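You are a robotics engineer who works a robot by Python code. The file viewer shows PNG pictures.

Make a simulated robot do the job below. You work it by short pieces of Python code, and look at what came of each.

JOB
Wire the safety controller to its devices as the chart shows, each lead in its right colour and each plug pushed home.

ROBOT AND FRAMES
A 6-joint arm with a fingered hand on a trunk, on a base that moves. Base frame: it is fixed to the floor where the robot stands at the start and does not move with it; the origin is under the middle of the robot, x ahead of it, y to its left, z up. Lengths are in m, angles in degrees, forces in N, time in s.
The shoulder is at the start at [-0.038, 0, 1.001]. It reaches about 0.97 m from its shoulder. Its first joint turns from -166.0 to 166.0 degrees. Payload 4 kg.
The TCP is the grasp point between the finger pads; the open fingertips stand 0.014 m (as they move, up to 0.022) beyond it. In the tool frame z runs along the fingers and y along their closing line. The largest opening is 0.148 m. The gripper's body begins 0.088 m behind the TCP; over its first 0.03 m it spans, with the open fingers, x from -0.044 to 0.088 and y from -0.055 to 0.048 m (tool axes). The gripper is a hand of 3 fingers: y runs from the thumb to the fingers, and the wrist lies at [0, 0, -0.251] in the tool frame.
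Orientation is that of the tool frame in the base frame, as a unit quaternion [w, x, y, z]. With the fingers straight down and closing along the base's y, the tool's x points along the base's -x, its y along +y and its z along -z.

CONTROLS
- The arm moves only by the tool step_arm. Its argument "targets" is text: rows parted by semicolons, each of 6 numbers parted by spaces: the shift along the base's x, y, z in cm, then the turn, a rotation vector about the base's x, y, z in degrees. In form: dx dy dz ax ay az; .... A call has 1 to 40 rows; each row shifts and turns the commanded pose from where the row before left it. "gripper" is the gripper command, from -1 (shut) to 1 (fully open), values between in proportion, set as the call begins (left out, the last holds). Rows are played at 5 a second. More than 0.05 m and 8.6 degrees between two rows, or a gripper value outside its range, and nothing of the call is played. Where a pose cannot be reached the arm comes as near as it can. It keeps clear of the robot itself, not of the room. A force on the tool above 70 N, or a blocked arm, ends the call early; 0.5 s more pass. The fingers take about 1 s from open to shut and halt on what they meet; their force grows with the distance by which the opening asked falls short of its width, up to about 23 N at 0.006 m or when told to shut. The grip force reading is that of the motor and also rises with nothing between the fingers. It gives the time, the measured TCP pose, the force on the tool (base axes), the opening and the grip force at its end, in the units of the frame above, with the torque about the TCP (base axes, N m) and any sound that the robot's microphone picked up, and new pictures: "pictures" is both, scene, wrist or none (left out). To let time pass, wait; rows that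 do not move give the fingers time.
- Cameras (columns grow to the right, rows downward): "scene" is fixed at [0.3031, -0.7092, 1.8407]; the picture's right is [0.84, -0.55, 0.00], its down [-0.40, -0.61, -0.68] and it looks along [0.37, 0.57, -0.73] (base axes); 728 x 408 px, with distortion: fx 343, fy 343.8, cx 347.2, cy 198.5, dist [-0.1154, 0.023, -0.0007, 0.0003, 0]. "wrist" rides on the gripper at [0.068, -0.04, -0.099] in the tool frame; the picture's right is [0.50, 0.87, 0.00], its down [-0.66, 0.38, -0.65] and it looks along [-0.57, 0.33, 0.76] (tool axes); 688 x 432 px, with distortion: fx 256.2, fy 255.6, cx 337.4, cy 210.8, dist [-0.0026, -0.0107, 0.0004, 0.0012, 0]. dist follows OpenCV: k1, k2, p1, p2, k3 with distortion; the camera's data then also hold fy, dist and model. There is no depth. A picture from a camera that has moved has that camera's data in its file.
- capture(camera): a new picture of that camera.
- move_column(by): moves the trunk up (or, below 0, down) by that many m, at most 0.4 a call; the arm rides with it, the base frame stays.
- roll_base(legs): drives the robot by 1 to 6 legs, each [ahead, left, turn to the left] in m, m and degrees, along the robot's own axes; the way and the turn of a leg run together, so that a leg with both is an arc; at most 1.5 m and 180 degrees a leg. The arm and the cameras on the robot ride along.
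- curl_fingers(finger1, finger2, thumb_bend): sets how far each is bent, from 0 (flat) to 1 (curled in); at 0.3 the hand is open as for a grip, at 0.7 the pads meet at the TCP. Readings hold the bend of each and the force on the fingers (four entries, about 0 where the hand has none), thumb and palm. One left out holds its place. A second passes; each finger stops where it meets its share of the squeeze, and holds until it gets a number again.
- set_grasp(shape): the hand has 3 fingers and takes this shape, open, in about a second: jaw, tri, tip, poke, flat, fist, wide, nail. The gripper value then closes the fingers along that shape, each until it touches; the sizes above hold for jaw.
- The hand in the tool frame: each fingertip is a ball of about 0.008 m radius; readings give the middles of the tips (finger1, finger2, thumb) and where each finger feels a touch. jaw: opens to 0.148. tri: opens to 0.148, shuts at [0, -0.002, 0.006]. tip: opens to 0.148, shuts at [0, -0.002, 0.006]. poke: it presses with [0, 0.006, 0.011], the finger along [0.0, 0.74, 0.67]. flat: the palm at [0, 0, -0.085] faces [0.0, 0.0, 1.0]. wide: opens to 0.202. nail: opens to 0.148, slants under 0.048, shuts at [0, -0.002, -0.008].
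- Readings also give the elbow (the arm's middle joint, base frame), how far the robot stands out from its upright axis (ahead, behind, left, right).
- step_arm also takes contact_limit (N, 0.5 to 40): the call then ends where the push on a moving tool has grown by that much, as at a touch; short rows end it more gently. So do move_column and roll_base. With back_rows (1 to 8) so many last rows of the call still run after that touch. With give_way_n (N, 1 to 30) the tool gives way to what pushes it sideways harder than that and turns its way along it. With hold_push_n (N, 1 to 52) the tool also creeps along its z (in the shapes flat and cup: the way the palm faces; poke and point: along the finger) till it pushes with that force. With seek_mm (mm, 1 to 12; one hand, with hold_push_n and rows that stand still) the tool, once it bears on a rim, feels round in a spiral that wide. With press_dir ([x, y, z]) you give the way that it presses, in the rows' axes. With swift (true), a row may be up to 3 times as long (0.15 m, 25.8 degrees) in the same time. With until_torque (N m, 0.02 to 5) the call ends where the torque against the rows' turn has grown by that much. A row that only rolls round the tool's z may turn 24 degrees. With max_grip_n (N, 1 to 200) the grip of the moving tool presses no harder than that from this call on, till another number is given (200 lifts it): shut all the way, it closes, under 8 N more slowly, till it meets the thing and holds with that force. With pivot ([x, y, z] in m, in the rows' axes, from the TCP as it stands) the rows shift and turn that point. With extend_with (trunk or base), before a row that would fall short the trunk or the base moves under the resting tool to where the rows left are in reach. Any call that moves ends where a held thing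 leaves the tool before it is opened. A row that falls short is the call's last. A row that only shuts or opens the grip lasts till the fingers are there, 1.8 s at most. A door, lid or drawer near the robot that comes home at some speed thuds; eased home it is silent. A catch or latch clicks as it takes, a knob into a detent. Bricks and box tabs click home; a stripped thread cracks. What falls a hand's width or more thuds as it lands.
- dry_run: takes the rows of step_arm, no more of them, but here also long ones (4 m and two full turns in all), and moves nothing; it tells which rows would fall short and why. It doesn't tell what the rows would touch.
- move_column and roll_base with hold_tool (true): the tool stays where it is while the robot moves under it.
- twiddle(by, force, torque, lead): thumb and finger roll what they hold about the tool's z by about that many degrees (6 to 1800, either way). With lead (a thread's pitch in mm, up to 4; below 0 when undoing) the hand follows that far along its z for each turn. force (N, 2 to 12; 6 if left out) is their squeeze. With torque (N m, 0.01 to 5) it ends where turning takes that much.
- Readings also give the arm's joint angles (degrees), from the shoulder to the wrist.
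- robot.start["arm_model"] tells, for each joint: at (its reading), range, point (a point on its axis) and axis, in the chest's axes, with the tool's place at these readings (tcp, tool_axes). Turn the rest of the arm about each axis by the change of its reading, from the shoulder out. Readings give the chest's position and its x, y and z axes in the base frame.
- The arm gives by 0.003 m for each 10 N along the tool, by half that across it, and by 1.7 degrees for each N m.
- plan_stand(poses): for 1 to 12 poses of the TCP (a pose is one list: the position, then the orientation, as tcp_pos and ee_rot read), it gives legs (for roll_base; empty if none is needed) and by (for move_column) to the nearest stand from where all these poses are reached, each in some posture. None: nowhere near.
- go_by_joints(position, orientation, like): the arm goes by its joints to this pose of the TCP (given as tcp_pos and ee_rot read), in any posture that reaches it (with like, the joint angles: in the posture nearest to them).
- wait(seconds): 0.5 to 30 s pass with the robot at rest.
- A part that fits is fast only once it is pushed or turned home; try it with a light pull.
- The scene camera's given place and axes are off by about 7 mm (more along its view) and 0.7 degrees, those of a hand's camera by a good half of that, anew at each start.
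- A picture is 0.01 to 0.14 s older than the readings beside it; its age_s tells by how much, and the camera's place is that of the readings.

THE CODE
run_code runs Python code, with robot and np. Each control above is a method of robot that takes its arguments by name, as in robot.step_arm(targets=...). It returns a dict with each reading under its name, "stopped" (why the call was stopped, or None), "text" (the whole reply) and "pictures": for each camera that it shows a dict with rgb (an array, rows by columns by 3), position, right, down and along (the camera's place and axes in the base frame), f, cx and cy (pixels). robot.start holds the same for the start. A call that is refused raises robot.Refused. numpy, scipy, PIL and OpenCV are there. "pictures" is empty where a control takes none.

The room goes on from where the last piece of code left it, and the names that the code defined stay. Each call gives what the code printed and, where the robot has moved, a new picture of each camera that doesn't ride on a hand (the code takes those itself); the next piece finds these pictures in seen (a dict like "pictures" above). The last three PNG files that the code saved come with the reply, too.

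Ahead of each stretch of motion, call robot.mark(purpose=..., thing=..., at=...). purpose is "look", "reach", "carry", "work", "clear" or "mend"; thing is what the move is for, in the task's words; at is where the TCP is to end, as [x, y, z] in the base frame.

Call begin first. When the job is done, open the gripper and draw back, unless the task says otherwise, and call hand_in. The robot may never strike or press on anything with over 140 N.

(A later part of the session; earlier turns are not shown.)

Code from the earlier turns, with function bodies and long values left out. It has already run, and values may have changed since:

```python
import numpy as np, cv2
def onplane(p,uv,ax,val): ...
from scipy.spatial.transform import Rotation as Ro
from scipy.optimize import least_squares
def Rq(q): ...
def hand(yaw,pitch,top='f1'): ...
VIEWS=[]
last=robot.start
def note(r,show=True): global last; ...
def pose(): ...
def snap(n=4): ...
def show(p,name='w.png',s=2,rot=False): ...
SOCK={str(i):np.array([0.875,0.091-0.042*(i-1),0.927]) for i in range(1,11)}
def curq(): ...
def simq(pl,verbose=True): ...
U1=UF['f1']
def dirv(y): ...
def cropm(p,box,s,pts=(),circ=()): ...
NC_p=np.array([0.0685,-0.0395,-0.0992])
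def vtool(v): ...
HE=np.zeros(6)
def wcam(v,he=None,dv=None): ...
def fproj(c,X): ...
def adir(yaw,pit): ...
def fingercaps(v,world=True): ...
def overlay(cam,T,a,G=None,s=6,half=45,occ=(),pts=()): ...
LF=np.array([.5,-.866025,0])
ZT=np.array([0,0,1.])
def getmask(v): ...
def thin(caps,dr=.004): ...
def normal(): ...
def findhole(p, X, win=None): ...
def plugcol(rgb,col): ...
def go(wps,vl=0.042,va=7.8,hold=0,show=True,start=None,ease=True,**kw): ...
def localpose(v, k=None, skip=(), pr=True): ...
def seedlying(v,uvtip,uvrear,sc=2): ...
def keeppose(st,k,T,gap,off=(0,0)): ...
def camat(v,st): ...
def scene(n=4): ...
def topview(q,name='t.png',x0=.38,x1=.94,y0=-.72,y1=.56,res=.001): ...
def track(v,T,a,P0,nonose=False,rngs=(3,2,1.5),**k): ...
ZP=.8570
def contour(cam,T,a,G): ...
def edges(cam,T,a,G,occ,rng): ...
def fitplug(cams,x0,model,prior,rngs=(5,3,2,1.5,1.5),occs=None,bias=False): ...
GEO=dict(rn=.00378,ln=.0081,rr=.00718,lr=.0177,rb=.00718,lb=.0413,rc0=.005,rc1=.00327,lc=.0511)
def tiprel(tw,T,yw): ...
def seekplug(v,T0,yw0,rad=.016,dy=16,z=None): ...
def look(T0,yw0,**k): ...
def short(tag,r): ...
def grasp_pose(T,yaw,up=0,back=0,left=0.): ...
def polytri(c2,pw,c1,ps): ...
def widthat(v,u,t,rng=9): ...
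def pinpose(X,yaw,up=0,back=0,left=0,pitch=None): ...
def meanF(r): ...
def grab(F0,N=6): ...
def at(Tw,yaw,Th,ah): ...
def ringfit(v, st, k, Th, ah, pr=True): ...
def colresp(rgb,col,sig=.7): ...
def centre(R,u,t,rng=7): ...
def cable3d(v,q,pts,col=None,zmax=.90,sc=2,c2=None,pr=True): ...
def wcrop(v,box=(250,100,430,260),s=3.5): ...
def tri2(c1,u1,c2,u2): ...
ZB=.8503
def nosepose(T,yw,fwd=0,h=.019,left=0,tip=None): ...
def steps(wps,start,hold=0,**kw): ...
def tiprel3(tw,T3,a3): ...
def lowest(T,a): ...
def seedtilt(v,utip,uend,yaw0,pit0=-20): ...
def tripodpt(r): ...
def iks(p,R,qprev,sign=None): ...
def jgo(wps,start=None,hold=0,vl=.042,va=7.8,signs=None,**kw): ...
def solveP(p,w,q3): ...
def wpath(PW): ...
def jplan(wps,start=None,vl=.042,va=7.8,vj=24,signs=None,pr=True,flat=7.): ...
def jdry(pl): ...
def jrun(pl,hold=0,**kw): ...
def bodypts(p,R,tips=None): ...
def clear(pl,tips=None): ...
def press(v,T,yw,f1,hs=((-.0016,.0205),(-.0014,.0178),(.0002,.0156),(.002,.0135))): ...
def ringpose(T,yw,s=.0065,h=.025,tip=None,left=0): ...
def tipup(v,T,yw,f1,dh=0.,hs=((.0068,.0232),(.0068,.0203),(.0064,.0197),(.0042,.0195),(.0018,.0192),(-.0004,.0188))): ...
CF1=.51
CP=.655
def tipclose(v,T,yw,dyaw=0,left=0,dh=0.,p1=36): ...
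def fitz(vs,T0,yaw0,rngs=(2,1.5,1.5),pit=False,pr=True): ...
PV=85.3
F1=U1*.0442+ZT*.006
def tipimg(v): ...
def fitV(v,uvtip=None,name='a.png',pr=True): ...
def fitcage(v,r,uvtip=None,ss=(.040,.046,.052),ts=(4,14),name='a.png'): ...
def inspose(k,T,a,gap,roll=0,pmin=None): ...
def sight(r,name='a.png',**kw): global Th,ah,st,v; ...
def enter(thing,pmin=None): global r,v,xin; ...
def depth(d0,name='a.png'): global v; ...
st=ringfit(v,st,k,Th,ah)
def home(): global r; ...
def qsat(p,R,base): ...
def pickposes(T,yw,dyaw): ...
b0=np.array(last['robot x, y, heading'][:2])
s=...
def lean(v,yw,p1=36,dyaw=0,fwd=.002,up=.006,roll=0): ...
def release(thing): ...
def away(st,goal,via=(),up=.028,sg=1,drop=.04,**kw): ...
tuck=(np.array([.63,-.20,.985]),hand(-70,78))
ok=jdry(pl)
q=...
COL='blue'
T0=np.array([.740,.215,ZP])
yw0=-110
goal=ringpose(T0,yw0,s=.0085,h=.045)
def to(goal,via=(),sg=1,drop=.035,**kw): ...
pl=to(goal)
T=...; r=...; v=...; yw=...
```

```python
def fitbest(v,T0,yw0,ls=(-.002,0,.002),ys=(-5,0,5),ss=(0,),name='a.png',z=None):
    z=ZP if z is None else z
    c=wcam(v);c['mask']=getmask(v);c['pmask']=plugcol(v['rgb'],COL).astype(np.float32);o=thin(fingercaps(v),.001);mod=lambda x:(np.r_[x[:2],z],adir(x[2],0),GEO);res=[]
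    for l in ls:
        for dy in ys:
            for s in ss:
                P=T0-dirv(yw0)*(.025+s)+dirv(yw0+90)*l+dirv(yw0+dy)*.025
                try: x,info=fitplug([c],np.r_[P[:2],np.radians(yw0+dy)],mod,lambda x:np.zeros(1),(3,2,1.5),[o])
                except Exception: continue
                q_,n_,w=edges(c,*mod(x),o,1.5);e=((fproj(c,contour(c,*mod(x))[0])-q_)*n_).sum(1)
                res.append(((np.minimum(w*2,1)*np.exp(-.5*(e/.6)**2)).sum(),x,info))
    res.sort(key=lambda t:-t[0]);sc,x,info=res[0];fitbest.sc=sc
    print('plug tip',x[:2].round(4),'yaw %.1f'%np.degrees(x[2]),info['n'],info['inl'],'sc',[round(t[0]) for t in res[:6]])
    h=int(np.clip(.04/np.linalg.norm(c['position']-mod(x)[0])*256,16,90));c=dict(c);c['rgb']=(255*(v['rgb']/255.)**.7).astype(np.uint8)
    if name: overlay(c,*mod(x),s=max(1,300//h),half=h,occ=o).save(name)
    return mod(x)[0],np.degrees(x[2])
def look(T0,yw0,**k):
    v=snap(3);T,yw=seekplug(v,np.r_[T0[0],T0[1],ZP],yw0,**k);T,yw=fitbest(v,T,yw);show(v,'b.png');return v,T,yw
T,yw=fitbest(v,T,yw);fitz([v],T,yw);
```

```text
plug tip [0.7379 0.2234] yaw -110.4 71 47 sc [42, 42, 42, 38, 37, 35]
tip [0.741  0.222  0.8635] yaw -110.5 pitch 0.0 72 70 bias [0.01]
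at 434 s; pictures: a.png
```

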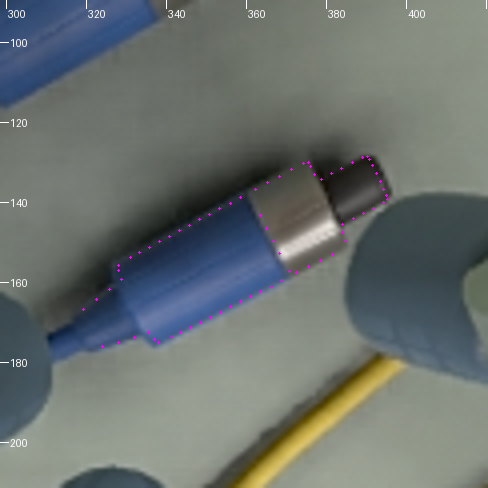

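```python
T2,y2=seedlying(v,(735,125),(555,227));T2,y2=fitbest(v,T2,y2,name='a.png');fitz([v],T2,y2,rngs=(3,2,1.5,1.5));fitz([v],T2,y2,rngs=(3,2,1.5,1.5),pit=True)
print('HE',HE,NC_p)
for i,u8,u7 in((152,(1177,671),(1292,640)),(153,(1251,721),None),(156,(1244,688),(1353,636)),(161,(1283,677),None)):
    w=VIEWS[i];c=wcam(w)
    for kk,u in(('8',u8),('7',u7)):
        if u: 
            f=findhole(c,SOCK[kk],9);print(i,kk,fproj(c,SOCK[kk])[0].round(1),np.array(u)/2-.25,None if f is None else np.round(f[0],1), 'miss mm',((onplane(c,np.array(u)/2-.25,0,SOCK[kk][0])-SOCK[kk])*1e3).round(1))
# triangulate this plug with the scene camera
q=scene(6);c=wcam(v)
cropm(q,(290,160,335,200),16,[fproj(q,X)[0] for X in(T,T-dirv(yw)*.051,T2,T2-dirv(y2)*.051)]).save('s.png')
```

```text
plug tip [0.7781 0.207 ] yaw -112.3 61 52 sc [43, 43, 43, 43, 42, 36]
tip [0.7798 0.2068 0.8642] yaw -112.0 pitch -0.0 76 72 bias [-0.24]
tip [0.7799 0.2066 0.8652] yaw -111.6 pitch 1.7 76 72 bias [-0.25]
HE [ 0.00488402 -0.00192521 -0.00686538 -0.0074812   0.00850401 -0.00874344] [ 0.0685 -0.0395 -0.0992]
152 8 [587.2 333.2] [588.25 335.25] [587.9 335.1] miss mm [ 0.  -0.3  1.7]
152 7 [644.9 317.7] [645.75 319.75] [645.8 319.6] miss mm [ 0.  -0.6  1.6]
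153 8 [624.2 359.1] [625.25 360.25] [625.4 360.3] miss mm [0.  0.1 0.9]
156 8 [622.9 344.9] [621.75 343.75] [621.6 343.6] miss mm [ 0. -0. -1.]
156 7 [677.9 318.7] [676.25 317.75] [676.5 317.5] miss mm [ 0.  -0.3 -1. ]
161 8 [640.2 335.8] [641.25 338.25] [641.2 338.3] miss mm [ 0.  -0.7  1.7]
at 434 s; pictures: a.png, s.png
```

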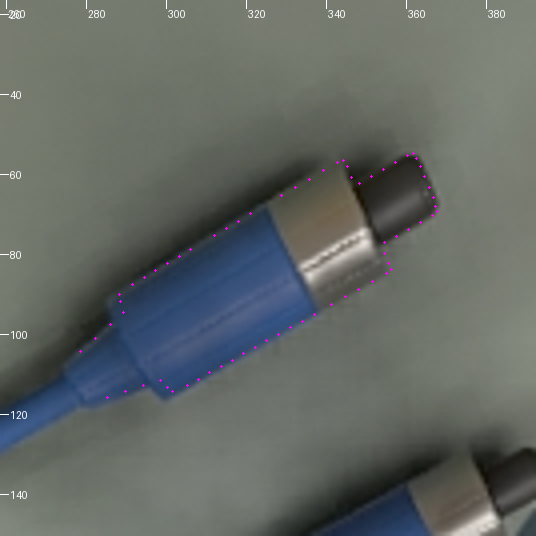

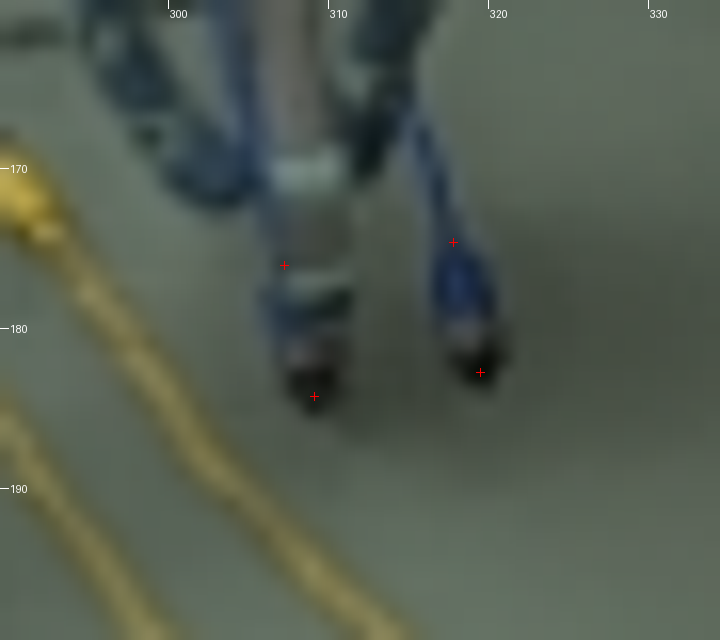

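```python
GEO0=dict(GEO);keys=list(GEO0)
def geofit(view,T0,y0,col,seated=None):
    global COL
    old=COL;COL=col
    c=wcam(view) if seated is None else camat(view,localpose(view,pr=False));o=thin(fingercaps(view),.001);g0=np.array([GEO0[k_] for k_ in keys])*1.035
    def mod(x):
        G=dict(zip(keys,x[3:]));G['rr']=G['rb']
        if seated is None: return np.r_[x[:2],ZB+G['rb']],adir(x[2],0),G
        a=adir(x[0],x[1]);return SOCK[seated]+a*G['ln']+[0,0,x[2]],a,G
    pr=lambda x:np.r_[(x[3:]-g0)/(g0*.08),[] if seated is None else x[:3]/[.05,.05,.0005]]
    x,info=fitplug([c],np.r_[[T0[0],T0[1],np.radians(y0)] if seated is None else [0,0,0],g0],mod,pr,(3,2,1.5,1.5),[o],bias=False);COL=old
    print(col,seated,(x[3:]*1e3).round(2),'ratio',(x[3:]/g0*1.035).round(3),info['n'],info['inl']);return x[3:]
print(keys)
Gs=[geofit(VIEWS[152],[.6713,-.2606],86,'yellow'),geofit(VIEWS[152],[.7072,-.2654],92.8,'yellow'),geofit(VIEWS[153],[.6709,-.2601],85.8,'yellow'),geofit(VIEWS[154],[.6708,-.2674],85.6,'yellow'),geofit(VIEWS[155],[.6716,-.2672],85.6,'yellow'),geofit(VIEWS[159],[.6793,-.2613],81.5,'yellow'),geofit(v,T,yw,'blue'),geofit(v,T2,y2,'blue')]
print((np.median(Gs,0)*1e3).round(2))
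for i in(148,149,150,151): geofit(VIEWS[i],None,None,'blue','beacon')
geofit(VIEWS[147],None,None,'blue','10');
```

```text
['rn', 'ln', 'rr', 'lr', 'rb', 'lb', 'rc0', 'rc1', 'lc']
yellow None [ 3.84  8.91  7.43 18.85  7.15 42.98  4.89  3.29 52.83] ratio [1.017 1.099 1.035 1.065 0.996 1.041 0.978 1.005 1.034] 71 67
yellow None [ 4.21  8.42  7.43 18.15  6.87 42.65  4.87  3.15 52.9 ] ratio [1.115 1.04  1.035 1.025 0.957 1.033 0.974 0.964 1.035] 51 50
yellow None [ 4.08  8.48  7.43 18.42  7.15 42.4   4.73  3.23 52.94] ratio [1.08  1.047 1.035 1.041 0.996 1.027 0.946 0.988 1.036] 60 55
yellow None [ 3.86  8.98  7.43 18.33  7.14 43.01  5.03  3.24 52.87] ratio [1.022 1.109 1.035 1.036 0.995 1.041 1.006 0.99  1.035] 63 61
yellow None [ 4.02  8.75  7.43 18.54  7.25 42.94  5.06  3.3  52.89] ratio [1.063 1.08  1.035 1.048 1.01  1.04  1.011 1.009 1.035] 61 53
yellow None [ 4.07  8.6   7.43 18.59  7.16 42.59  4.75  3.27 52.84] ratio [1.078 1.062 1.035 1.05  0.997 1.031 0.95  0.999 1.034] 62 56
blue None [ 3.81  8.71  7.43 18.76  7.52 43.01  5.17  3.43 52.88] ratio [1.007 1.075 1.035 1.06  1.048 1.041 1.035 1.049 1.035] 72 71
blue None [ 3.82  8.76  7.43 18.87  7.39 43.1   5.06  3.37 52.89] ratio [1.011 1.082 1.035 1.066 1.029 1.044 1.012 1.032 1.035] 75 73
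[ 3.94  8.73  7.43 18.57  7.15 42.96  4.96  3.28 52.89]
blue beacon [ 4.1   8.46  7.43 18.33  7.23 41.9   4.88  3.47 51.09] ratio [1.086 1.044 1.035 1.036 1.007 1.014 0.976 1.061 1.   ] 77 65
blue beacon [ 4.19  8.38  7.43 18.53  7.28 42.45  4.87  3.28 51.68] ratio [1.109 1.035 1.035 1.047 1.013 1.028 0.974 1.004 1.011] 78 62
blue beacon [ 3.82  8.49  7.43 18.19  7.29 41.85  4.89  3.25 51.2 ] ratio [1.01  1.048 1.035 1.027 1.016 1.013 0.977 0.995 1.002] 78 68
blue beacon [ 3.98  8.45  7.43 18.33  7.25 41.96  4.82  3.28 51.33] ratio [1.052 1.043 1.035 1.035 1.01  1.016 0.965 1.002 1.004] 79 72
blue 10 [ 3.82  7.38  7.43 18.07  7.1  41.68  4.99  3.23 51.26] ratio [1.01  0.912 1.035 1.021 0.989 1.009 0.998 0.989 1.003] 88 85
at 434 s; pictures: none, as the robot has not moved
```

```python
GEO.update(rn=.0039,ln=.0085,rr=.00725,lr=.0183,rb=.00725,lb=.0421,rc0=.0049,rc1=.0033,lc=.0516);ZP=.8582
HS=((.0091,.0228),(.0091,.0202),(.0068,.0195),(.0042,.0186),(.0022,.0172),(.0014,.0165))
def tipclose(v,T,yw,left=0,dh=0.,**lk):
    f1=np.array(last['fingertips'][0])*.5+F1*.5
    W=[ringpose(T,yw,s,h+dh,tip=f1,left=left) for s,h in HS];pl=(W+lean(W[-1],yw,**lk)[0],vtool(v));simq(pl)
    if not jdry(pl): return None
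    r=steps(W,vtool(v),hold=0);r1=r
    r=note(robot.curl_fingers(finger2=.715,thumb_bend=.715),False);r2=r
    ok=r['finger forces'][0]>.6 and max(r['finger forces'][1],r['finger forces'][4])<2
    if ok: r=jrun(lean(pose(),yw,**lk))
    for r_ in(r1,r2):
        p_,R_=np.array(r_['tcp_pos']),Rq(r_['ee_rot']);tp=p_+np.array(r_['fingertips'])@R_.T;f=np.array(r_['fingertips'][0])
        print(r_['time'],r_['finger forces'],r_['ft_force'],'tip heights',((tp[:,2]-ZB)*1e3).round(1),'f1 r %.1f left %.1f'%(f@U1*1e3,f@LF*1e3))
    return ok
def lower(T,yw,h=.0265):
    global v
    g=ringpose(T,yw,s=.0091,h=h);r=go([(g[0]+[0,0,.006],g[1]),g],vl=.012,va=4,start=vtool(v),hold=1,show=False)
    v=snap(3);T,yw=fitbest(v,T,yw,ls=(-.001,.001),ys=(0,));pp,RR=vtool(v);tiprel(pp+v['tips']@RR.T,T,yw);fitz([v],T,yw);return T,yw
T,yw=fitbest(v,T,yw,ls=(0,),ys=(0,));T,yw=lower(T,yw)
```

```text
plug tip [0.7384 0.2228] yaw -110.5 73 66 sc [55]
plug tip [0.7381 0.2225] yaw -110.8 58 54 sc [44, 44]
f1 s 10.4 left 0.1 up 18.8
f2 s 61.6 left -15.4 up 15.0
th s 62.0 left 14.3 up 14.8
tip [0.7388 0.2223 0.8596] yaw -110.9 pitch 0.0 58 55 bias [0.2]
at 435 s; pictures: scene, a.png
```

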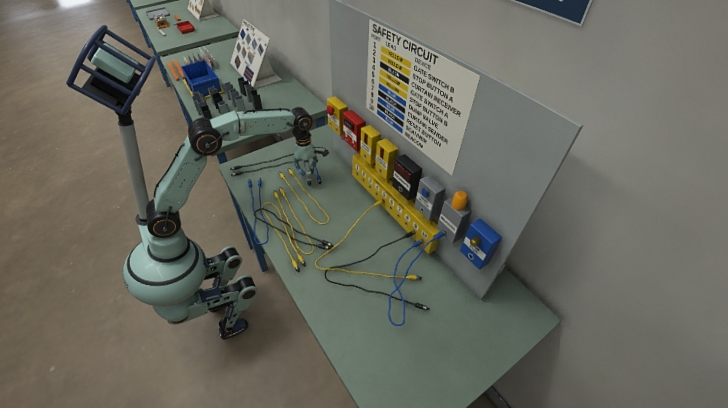

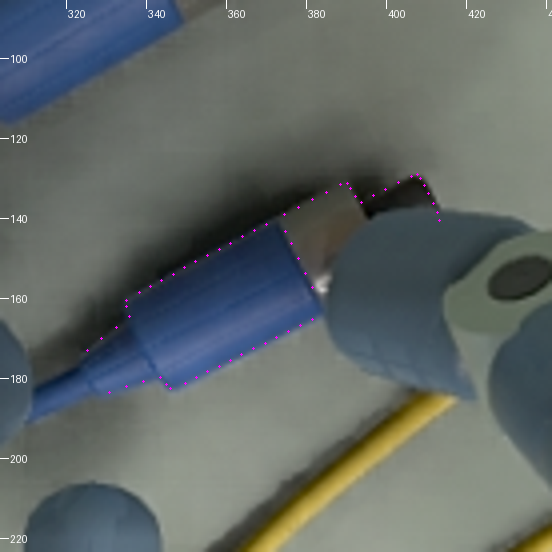

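```python
ok=tipclose(v,T,yw,p1=40,dyaw=15,roll=-15);print(ok)
v=snap(3);show(v,'b.png');print(last['fingertips'])
```

```text
n 14 q end [-10.  28.  71. -50.  87. 163.] min [-10.  22.  66. -50.  77. 163.] max [  8.  28.  71.  -3.  87. 164.] maxstep [3. 1. 2. 7. 2. 1.] err 0.000
dry: every row is in reach
moved | t 439.4 None err mm 4.4 deg 0.9 q [-9.9, 27.8, 0.0, 71.5, -49.2, 86.8, 163.4] F [0.4, -0.4, 0.3] ff [0.0, 0.0, 0.1, 0.0, 0.0, 0.1] []
436.6 [5.7, 0.1, 0.0, 0.0, 0.0, 0.0] [-0.3, -0.5, 6.4] tip heights [19.3 15.4 15.2] f1 r 45.0 left -2.4
437.5 [5.9, 0.0, 0.0, 0.0, 0.0, 0.0] [-0.3, 1.5, 6.2] tip heights [19.4 16.5 17.2] f1 r 45.0 left -2.4
True
[[0.039, 0.0243, 0.009], [-0.006, 0.0032, 0.0049], [0.0009, -0.0073, 0.0049]]
at 440 s; pictures: scene, b.png
```

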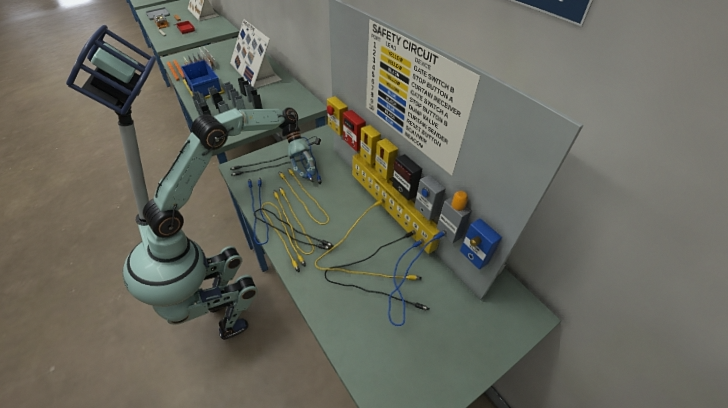

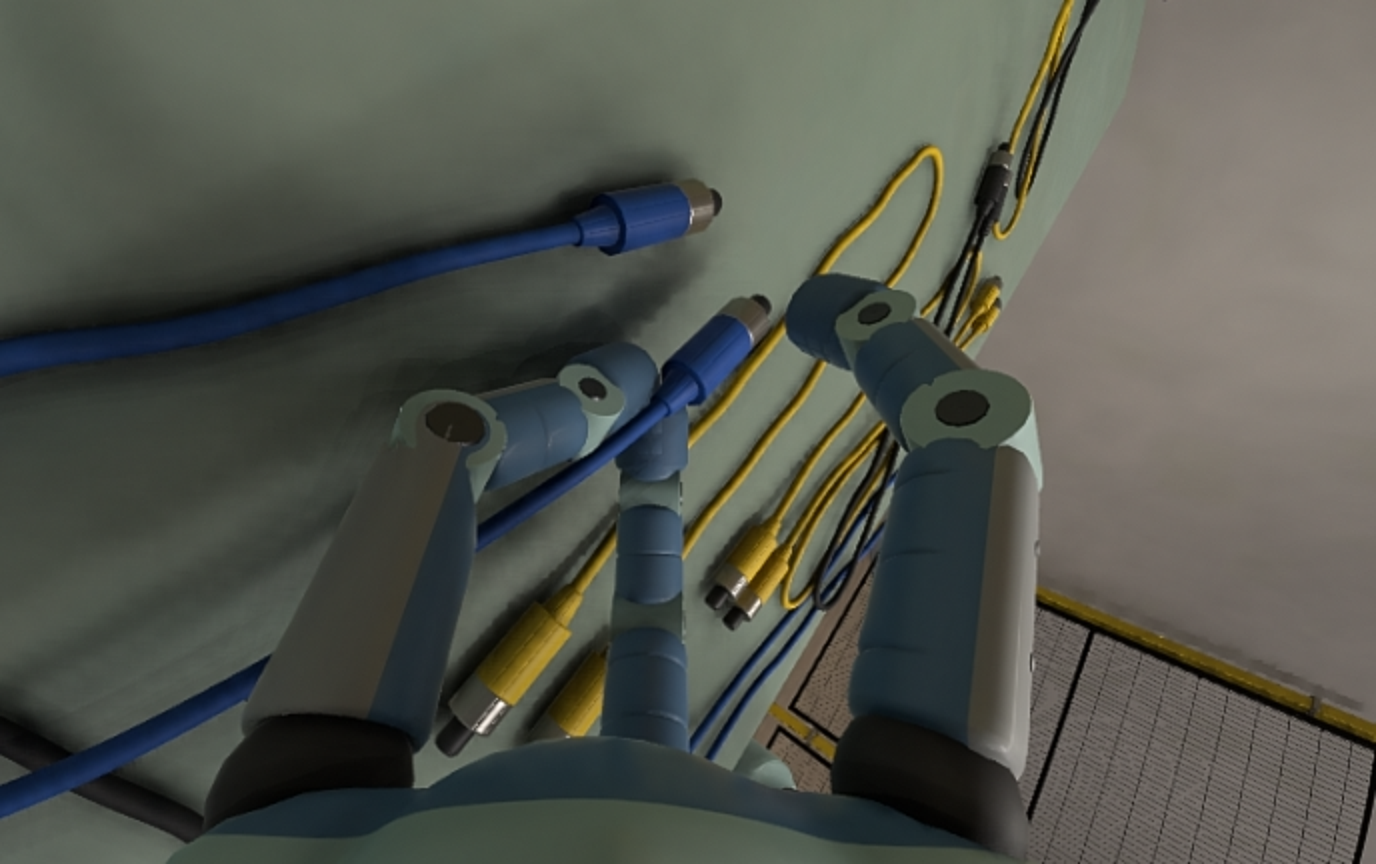

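```python
Th,ah,s_=fitV(v,uvtip=np.array([381.,151.5]),name=None)
def shut(n=9):
    global v
    r=note(robot.step_arm(targets=';'.join(['0 0 0 0 0 0']*n),gripper=-1,max_grip_n=14),False);print(r['time'],r['finger forces'],r['fingertips'],r['ft_force'],r['grip_force'])
    v=snap(3);show(v,'b.png');wcrop(v,(280,100,420,240),5).save('a.png');return r
r=shut(12)
```

```text
in V: s 51.9 left -2.6 above 6.3 tilt 35.1 side -10.2 low 15.4 sc [53, 53, 53, 53, 53]
442.0 [5.5, 0.0, 0.1, 0.0, 0.0, 0.1] [[0.0173, 0.0088, 0.004], [-0.0029, 0.0048, 0.0075], [-0.0004, -0.0033, 0.0073]] [-0.2, 0.0, 0.1] 9.6
at 442 s; pictures: scene, b.png, a.png
```

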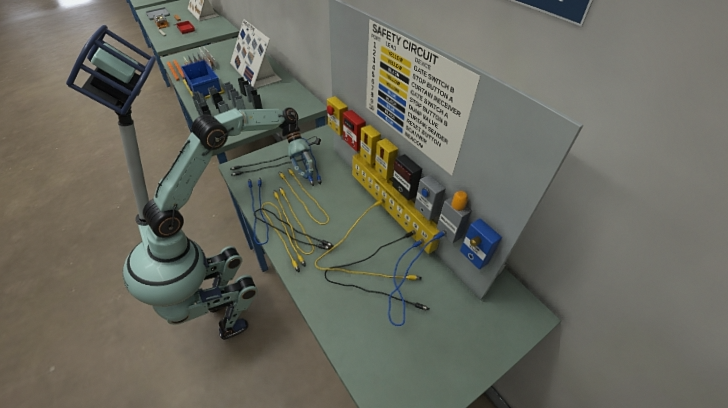

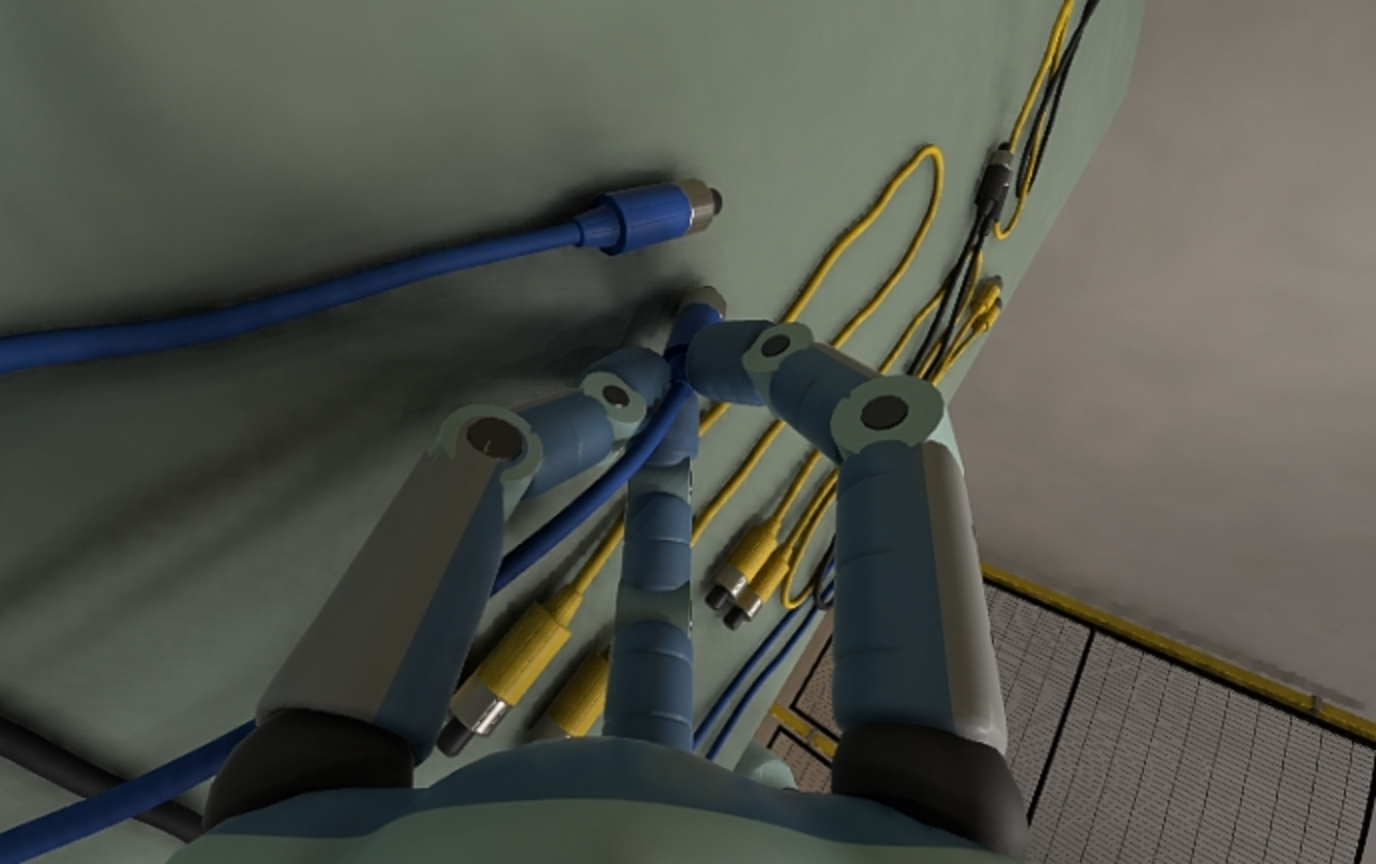

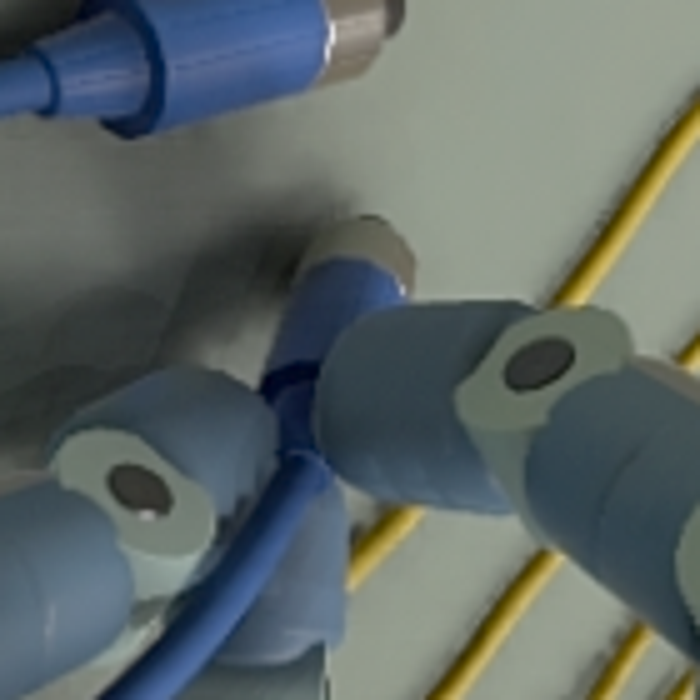

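```python
Th,ah=fitcage(v,r,np.array([353.,148.]));k='8'
pp,RR=vtool(v);mid=(np.array([.72,.11,1.03]),hand(-65,42))
wps=[(pp+[0,-.01,.035],None),(pp+[-.01,-.06,.10],None),mid]
print(iks(*mid,curq()))
for sg in(1,-1):
    try: pl=jplan(wps,start=(pp,RR),signs=[0,0,sg]);jdry(pl)
    except Exception as e: print(e)
print(qsat(*inspose(k,Th,ah,.0),(.19,.15)))
```

```text
cage: tip [0.0133 0.0107 0.0495] tilt 8.4 side -4.4 s 43.5 off l -1.0 h -1.7 sc [(40, 44), (39, 45), (26, 34), (23, 50), (9, 44)]
[array([ 12.13642003,   0.79123194,  88.35007082, -43.87390184,
        54.08573249, 133.26739198]), array([ 12.15929111,   0.77981368,  88.3577147 , 136.13903167,
       -54.0731807 , -46.75117766])]
rows 7 q end [ 12.   1.  88. -44.  54. 133.] J4 [-49, -48, -47, -46, -45, -44, -44] J5 [84, 79, 73, 68, 62, 57, 54] J6 range 133.0 161.0 pitch [42, 44, 46, 45, 44, 43, 42]
dry: every row is in reach
rows 21 q end [ 12.   1.  88. 136. -54. -47.] J4 [-46, -40, -34, -27, -20, -12, -3, 7, 17, 28, 40, 53, 65, 69, 70, 81, 94, 107, 119, 131, 136] J5 [85, 81, 77, 73, 68, 63, 57, 51, 44, 36, 28, 20, 11, 2, -8, -18, -26, -35, -43, -50, -54] J6 range -47.0 160.0 pitch [44, 51, 57, 64, 69, 72, 71, 67, 60, 53, 46, 39, 34, 30, 27, 25, 26, 28, 33, 38, 42]
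dry: every row is in reach
[[41, 30, 91, -58, -56, 107], [41, 30, 91, 122, 56, -73]]
at 442 s; pictures: scene, a.png
```

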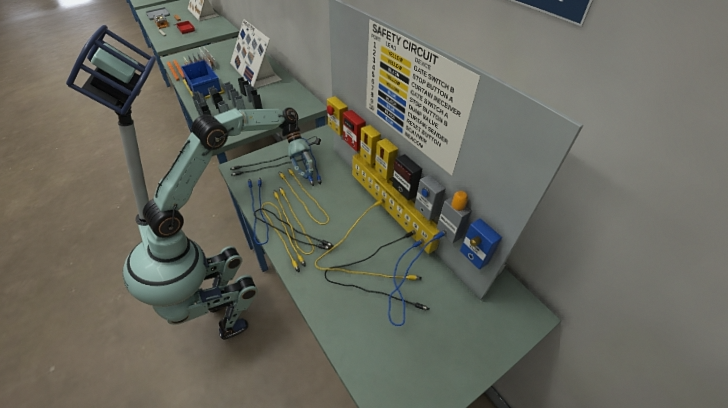

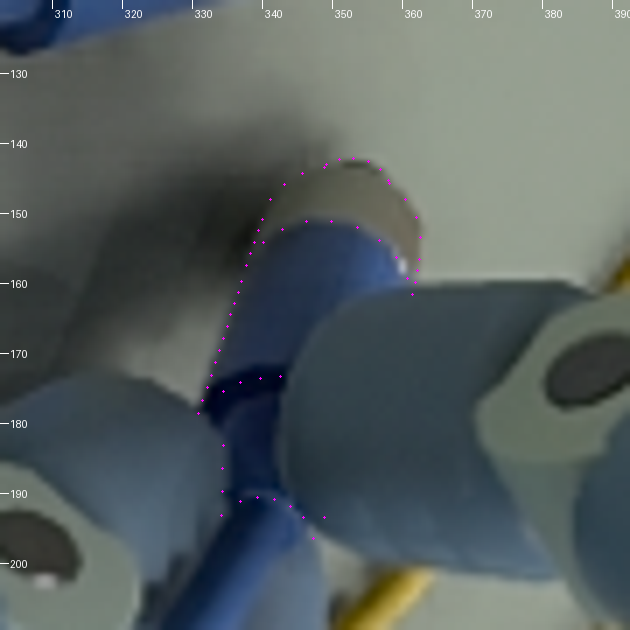

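```python
pl=jplan(wps,start=(pp,RR),signs=[0,0,1],vl=.036,pr=False)
robot.mark(purpose='carry',thing='blue lead plug to port 8',at=list(map(float,inspose(k,Th,ah,.012)[0])))
r=jrun(pl)
r=note(robot.roll_base(legs=[[0,-.21,0]]));print(r['robot x, y, heading'])
v=snap(3);Th,ah,im=track(v,Th,ah,tripodpt(r),ps=(.0012,.0012),as_=.3,rngs=(6,4,3,2,1.5));im.save('a.png');show(v,'b.png');q=scene(4);topview(q,'t.png');
```

```text
moved | t 444.1 None err mm 1.9 deg 0.4 q [12.3, 0.8, 0.0, 88.5, -44.2, 53.9, 133.2] F [-0.2, -0.3, -0.9] ff [4.6, 0.0, 0.0, 0.0, 0.0, 0.0] []
stop: None | t 446.5 tcp [0.7207, -0.1051, 1.0295] F [-0.1, 0.5, -1.1] T [0.04, 0.01, 0.0] bend [0.65, 0.7, 0.7] ff [4.6, 0.0, 0.0, 0.0, 0.1, 0.0] q [12.3, 0.8, 0.0, 88.5, -44.3, 53.9, 133.4]
    ['touch: [[0.0137, 0.0091, 0.0137], -, -]']
[0.191, 0.1499, 0.0]
tip tool [0.0114 0.0085 0.0538] uv [348.  145.4] tilt 5.7 side -1.6 s 0.0473 pinch-axis l 0.0 h -0.7 sc 41.4 50 bias [0.01]
at 447 s; pictures: scene, a.png, b.png, t.png
```

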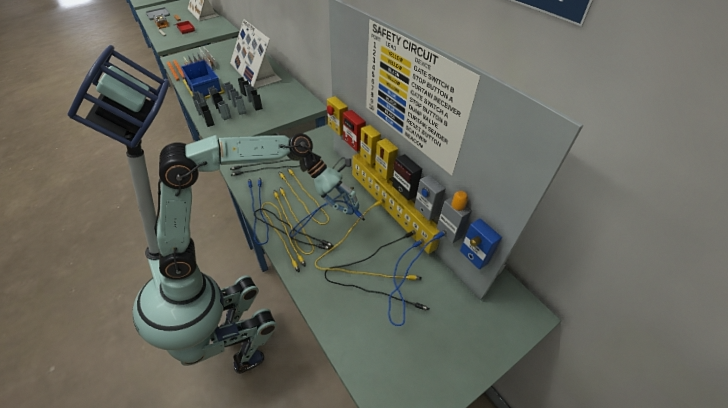

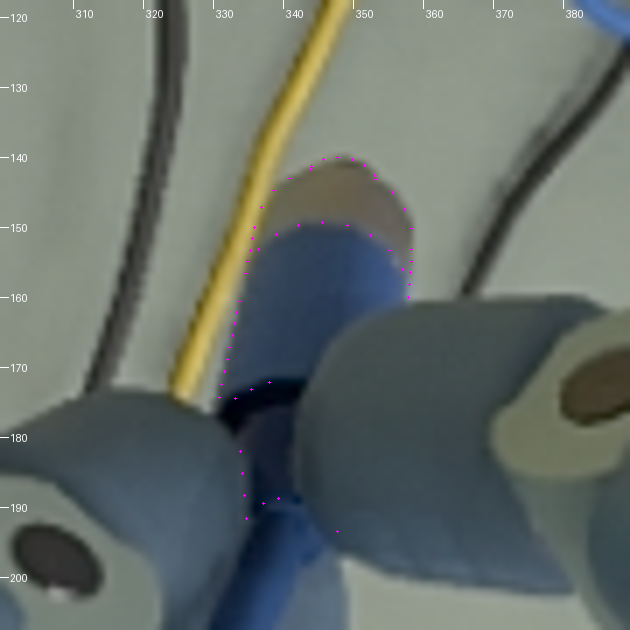

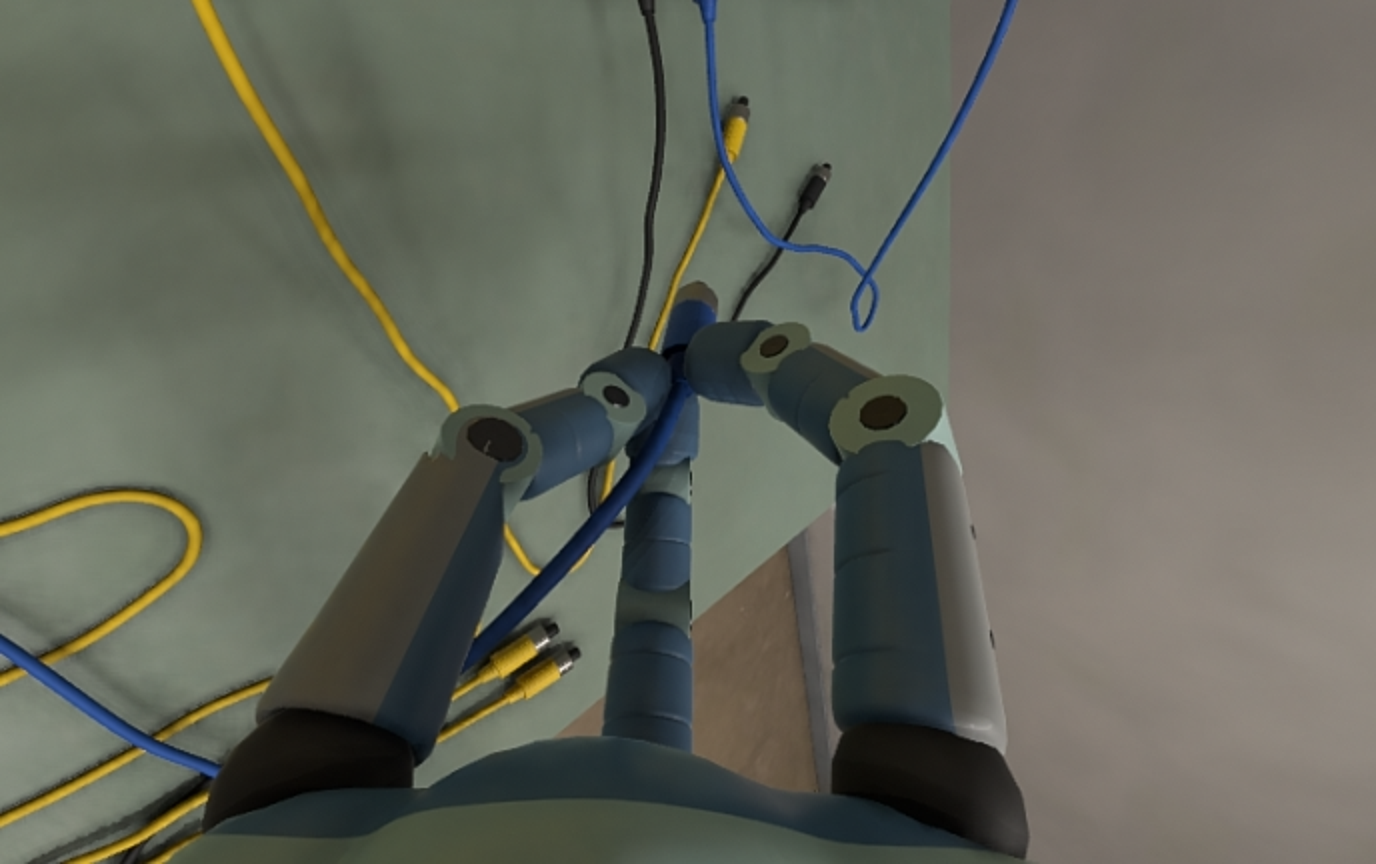

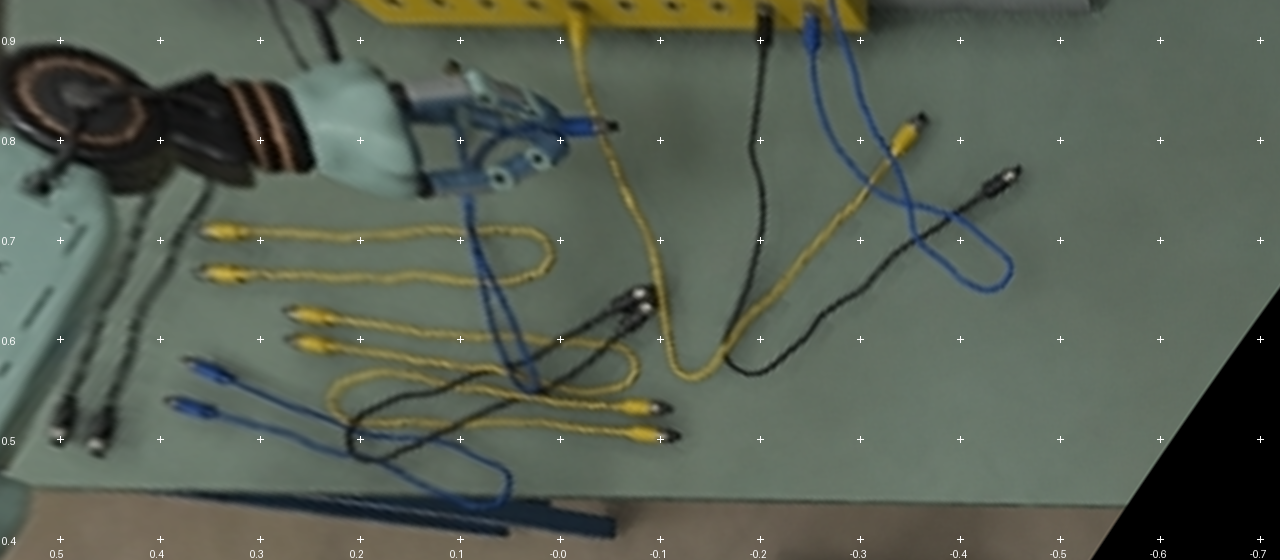

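```python
def bring(via,gap=.012,sg=-1,thing=None,vl=.042,**kw):
    global r
    pa,Ra=inspose(k,Th,ah,.035);wps=[(np.array(x),None) if not isinstance(x,tuple) else x for x in via]+[(pa+[-.035,0,.016],None),(pa,Ra),inspose(k,Th,ah,gap)]
    pl=jplan(wps,start=vtool(v),signs=[kw.get('sv',0)]*(len(wps)-2)+[sg,sg],vl=vl);clear(pl,v['tips'])
    if not jdry(pl) or kw.get('test'): return None
    if thing: robot.mark(purpose='carry',thing=thing,at=list(map(float,wps[-1][0])))
    r=jrun(pl,hold=1);return sight(r)
e=bring([[.715,-.17,1.0]])
```

```text
rows 12 q end [ 42.  26.  97. -55. -55. 103.] J4 [-45, -47, -48, -49, -50, -50, -51, -52, -53, -54, -55, -55] J5 [48, 36, 23, 11, 0, -11, -22, -33, -42, -51, -57, -55] J6 range 102.0 132.0 pitch [40, 37, 34, 31, 29, 27, 24, 21, 17, 13, 8, 8]
max x [0.784, 0.77, 0.755, 0.744, 0.753, 0.765, 0.777, 0.788, 0.801, 0.814, 0.831, 0.848] 
lowest mm [159, 150, 140, 128, 112, 94, 76, 59, 45, 35, 28, 27]
dry: every row is in reach
moved | t 449.4 None err mm 3.1 deg 0.1 q [41.8, 26.7, 0.0, 96.5, -54.8, -55.5, 103.4] F [0.4, -0.1, -0.1] ff [6.5, 0.0, 0.1, 0.0, 0.0, 0.0] []
tip tool [0.0136 0.0089 0.0563] uv [350.2 141.3] tilt 8.7 side 0.4 s 0.0504 pinch-axis l -0.4 h 0.0 sc 47.4 57 bias [0.07]
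holes ['7', 'reset'] shift [-0.2 -0.1  0.6] [ 0.06 -0.03 -0.01] maxres 0.7
nose rel. hole: in -9.4 left 0.3 up 0.8 mm; axis left 1.9 up -0.2 deg
ring shift mm [-0.   -0.    0.09] pts [32, 34] score 177
nose rel. hole: in -9.4 left 0.3 up 0.8 mm; axis left 1.9 up -0.2 deg
at 450 s; pictures: scene, b.png, a.png
```

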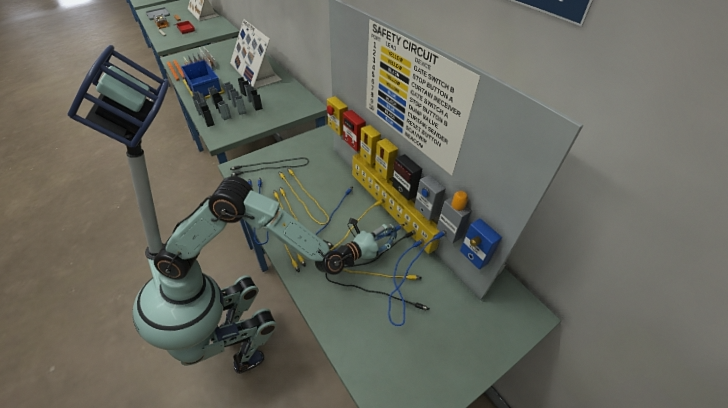

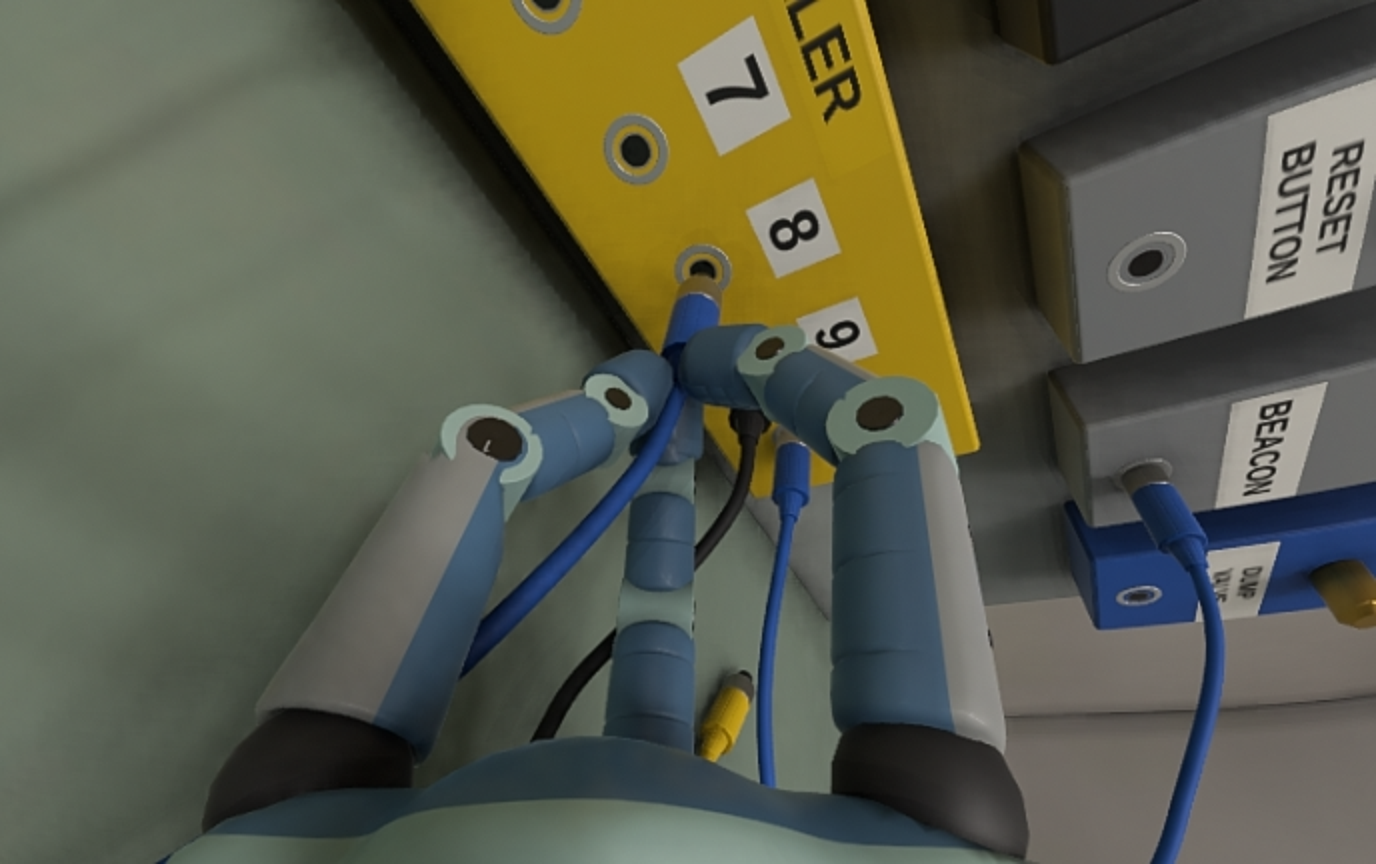

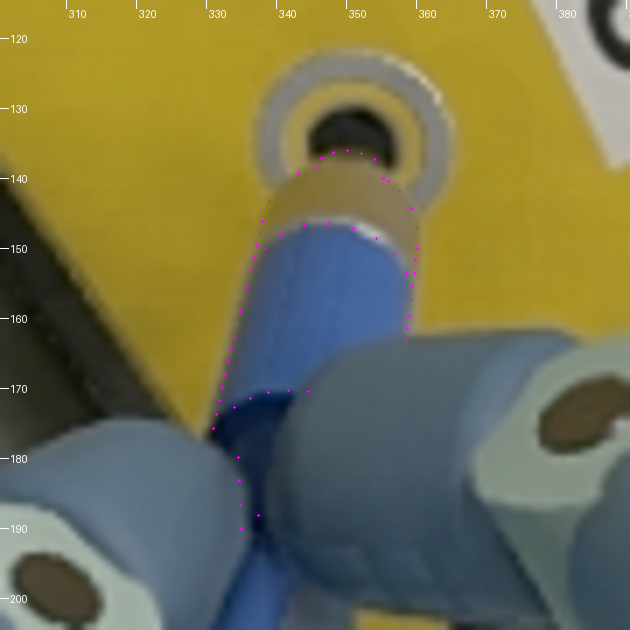

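```python
def enter(thing,pmin=None,off=(0,-.0003),lim=5):
    global v,r
    g=inspose(k,Th,ah,.005,pmin=pmin);g=keeppose(g,k,Th,.005,off);robot.mark(purpose='work',thing=thing,at=list(map(float,keeppose(g,k,Th,-.008)[0])))
    r=go([g,keeppose(g,k,Th,-.008,off)],vl=.003,va=1.2,start=st,ease=False,contact_limit=lim,show=False);short('push 1',r)
    return depth(.003)
x_=enter('blue lead plug into port 8',pmin=8.5)
```

```text
push 1 | t 451.5 stop True F [-0.6, -0.9, -0.4] ff [6.3, 0.0, 0.0, 0.0, 0.0, 0.0] []
holes ['7', 'reset'] shift [-0.6  0.  -1. ] [ 0.05 -0.01 -0.01] maxres 1.0
nose rel. hole: in 3.7 left -0.5 up 1.0 mm; axis left -0.0 up 0.1 deg
in socket: depth 0.9 left 0.2 up -0.3 mm, axis left -1.2 up -3.2, sc 34.8 n 41
   f1 s 50.1 left -0.3 up 7.4  to face 48.7
   f2 s 46.7 left -6.9 up -8.9  to face 46.3
   th s 48.8 left 0.5 up -11.2  to face 48.4
at 451 s; pictures: scene, a.png
```

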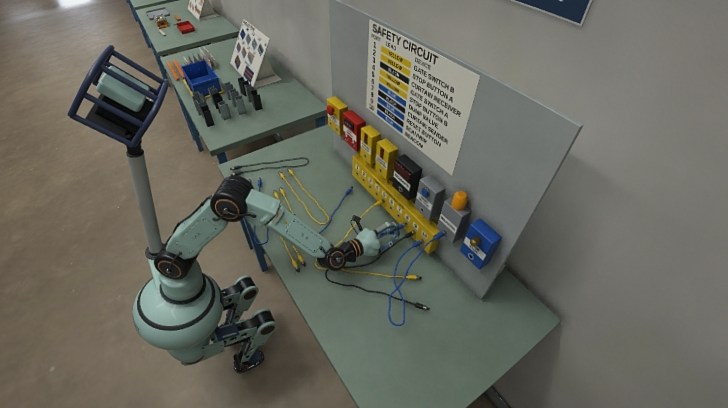

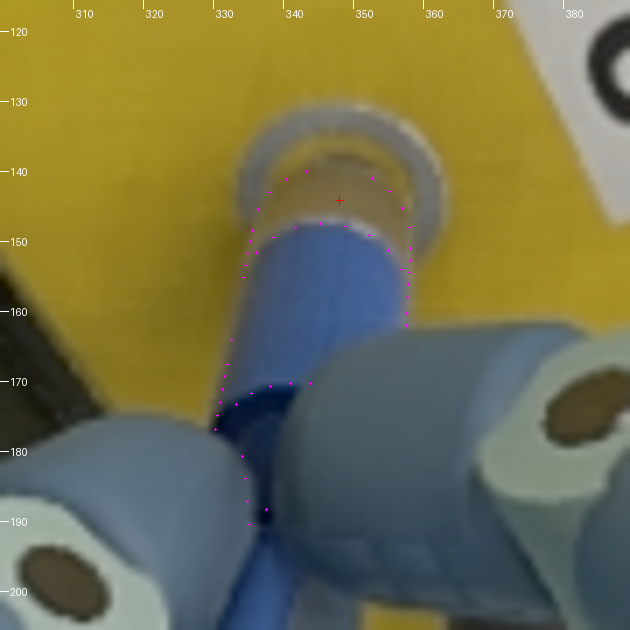

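```python
ok=home();q=scene(6);topview(q,'t.png');show(v,'b.png')
```

```text
push 2 | t 453.1 stop True F [-3.5, -0.5, -1.7] ff [7.4, 0.0, 0.0, 0.1, 0.0, 0.1] ['heard: snap']
pull -4.3 mm [3.2, -1.4, -0.7] [6.1, 0.0, 0.1, 0.0, 0.1, 0.0]
holes ['7', 'reset'] shift [-1.6 -0.2 -0.6] [ 0.09 -0.04 -0.03] maxres 1.6
nose rel. hole: in 9.4 left 0.2 up 0.3 mm; axis left 0.1 up 0.0 deg
in socket: depth 6.9 left 0.5 up -0.6 mm, axis left -1.8 up -3.7, sc 30.2 n 38
   f1 s 50.5 left -0.3 up 7.0  to face 43.0
   f2 s 46.6 left -6.9 up -8.6  to face 40.4
   th s 49.0 left 0.5 up -11.5  to face 42.7
HOLDS
at 454 s; pictures: scene, a.png, t.png, b.png
```

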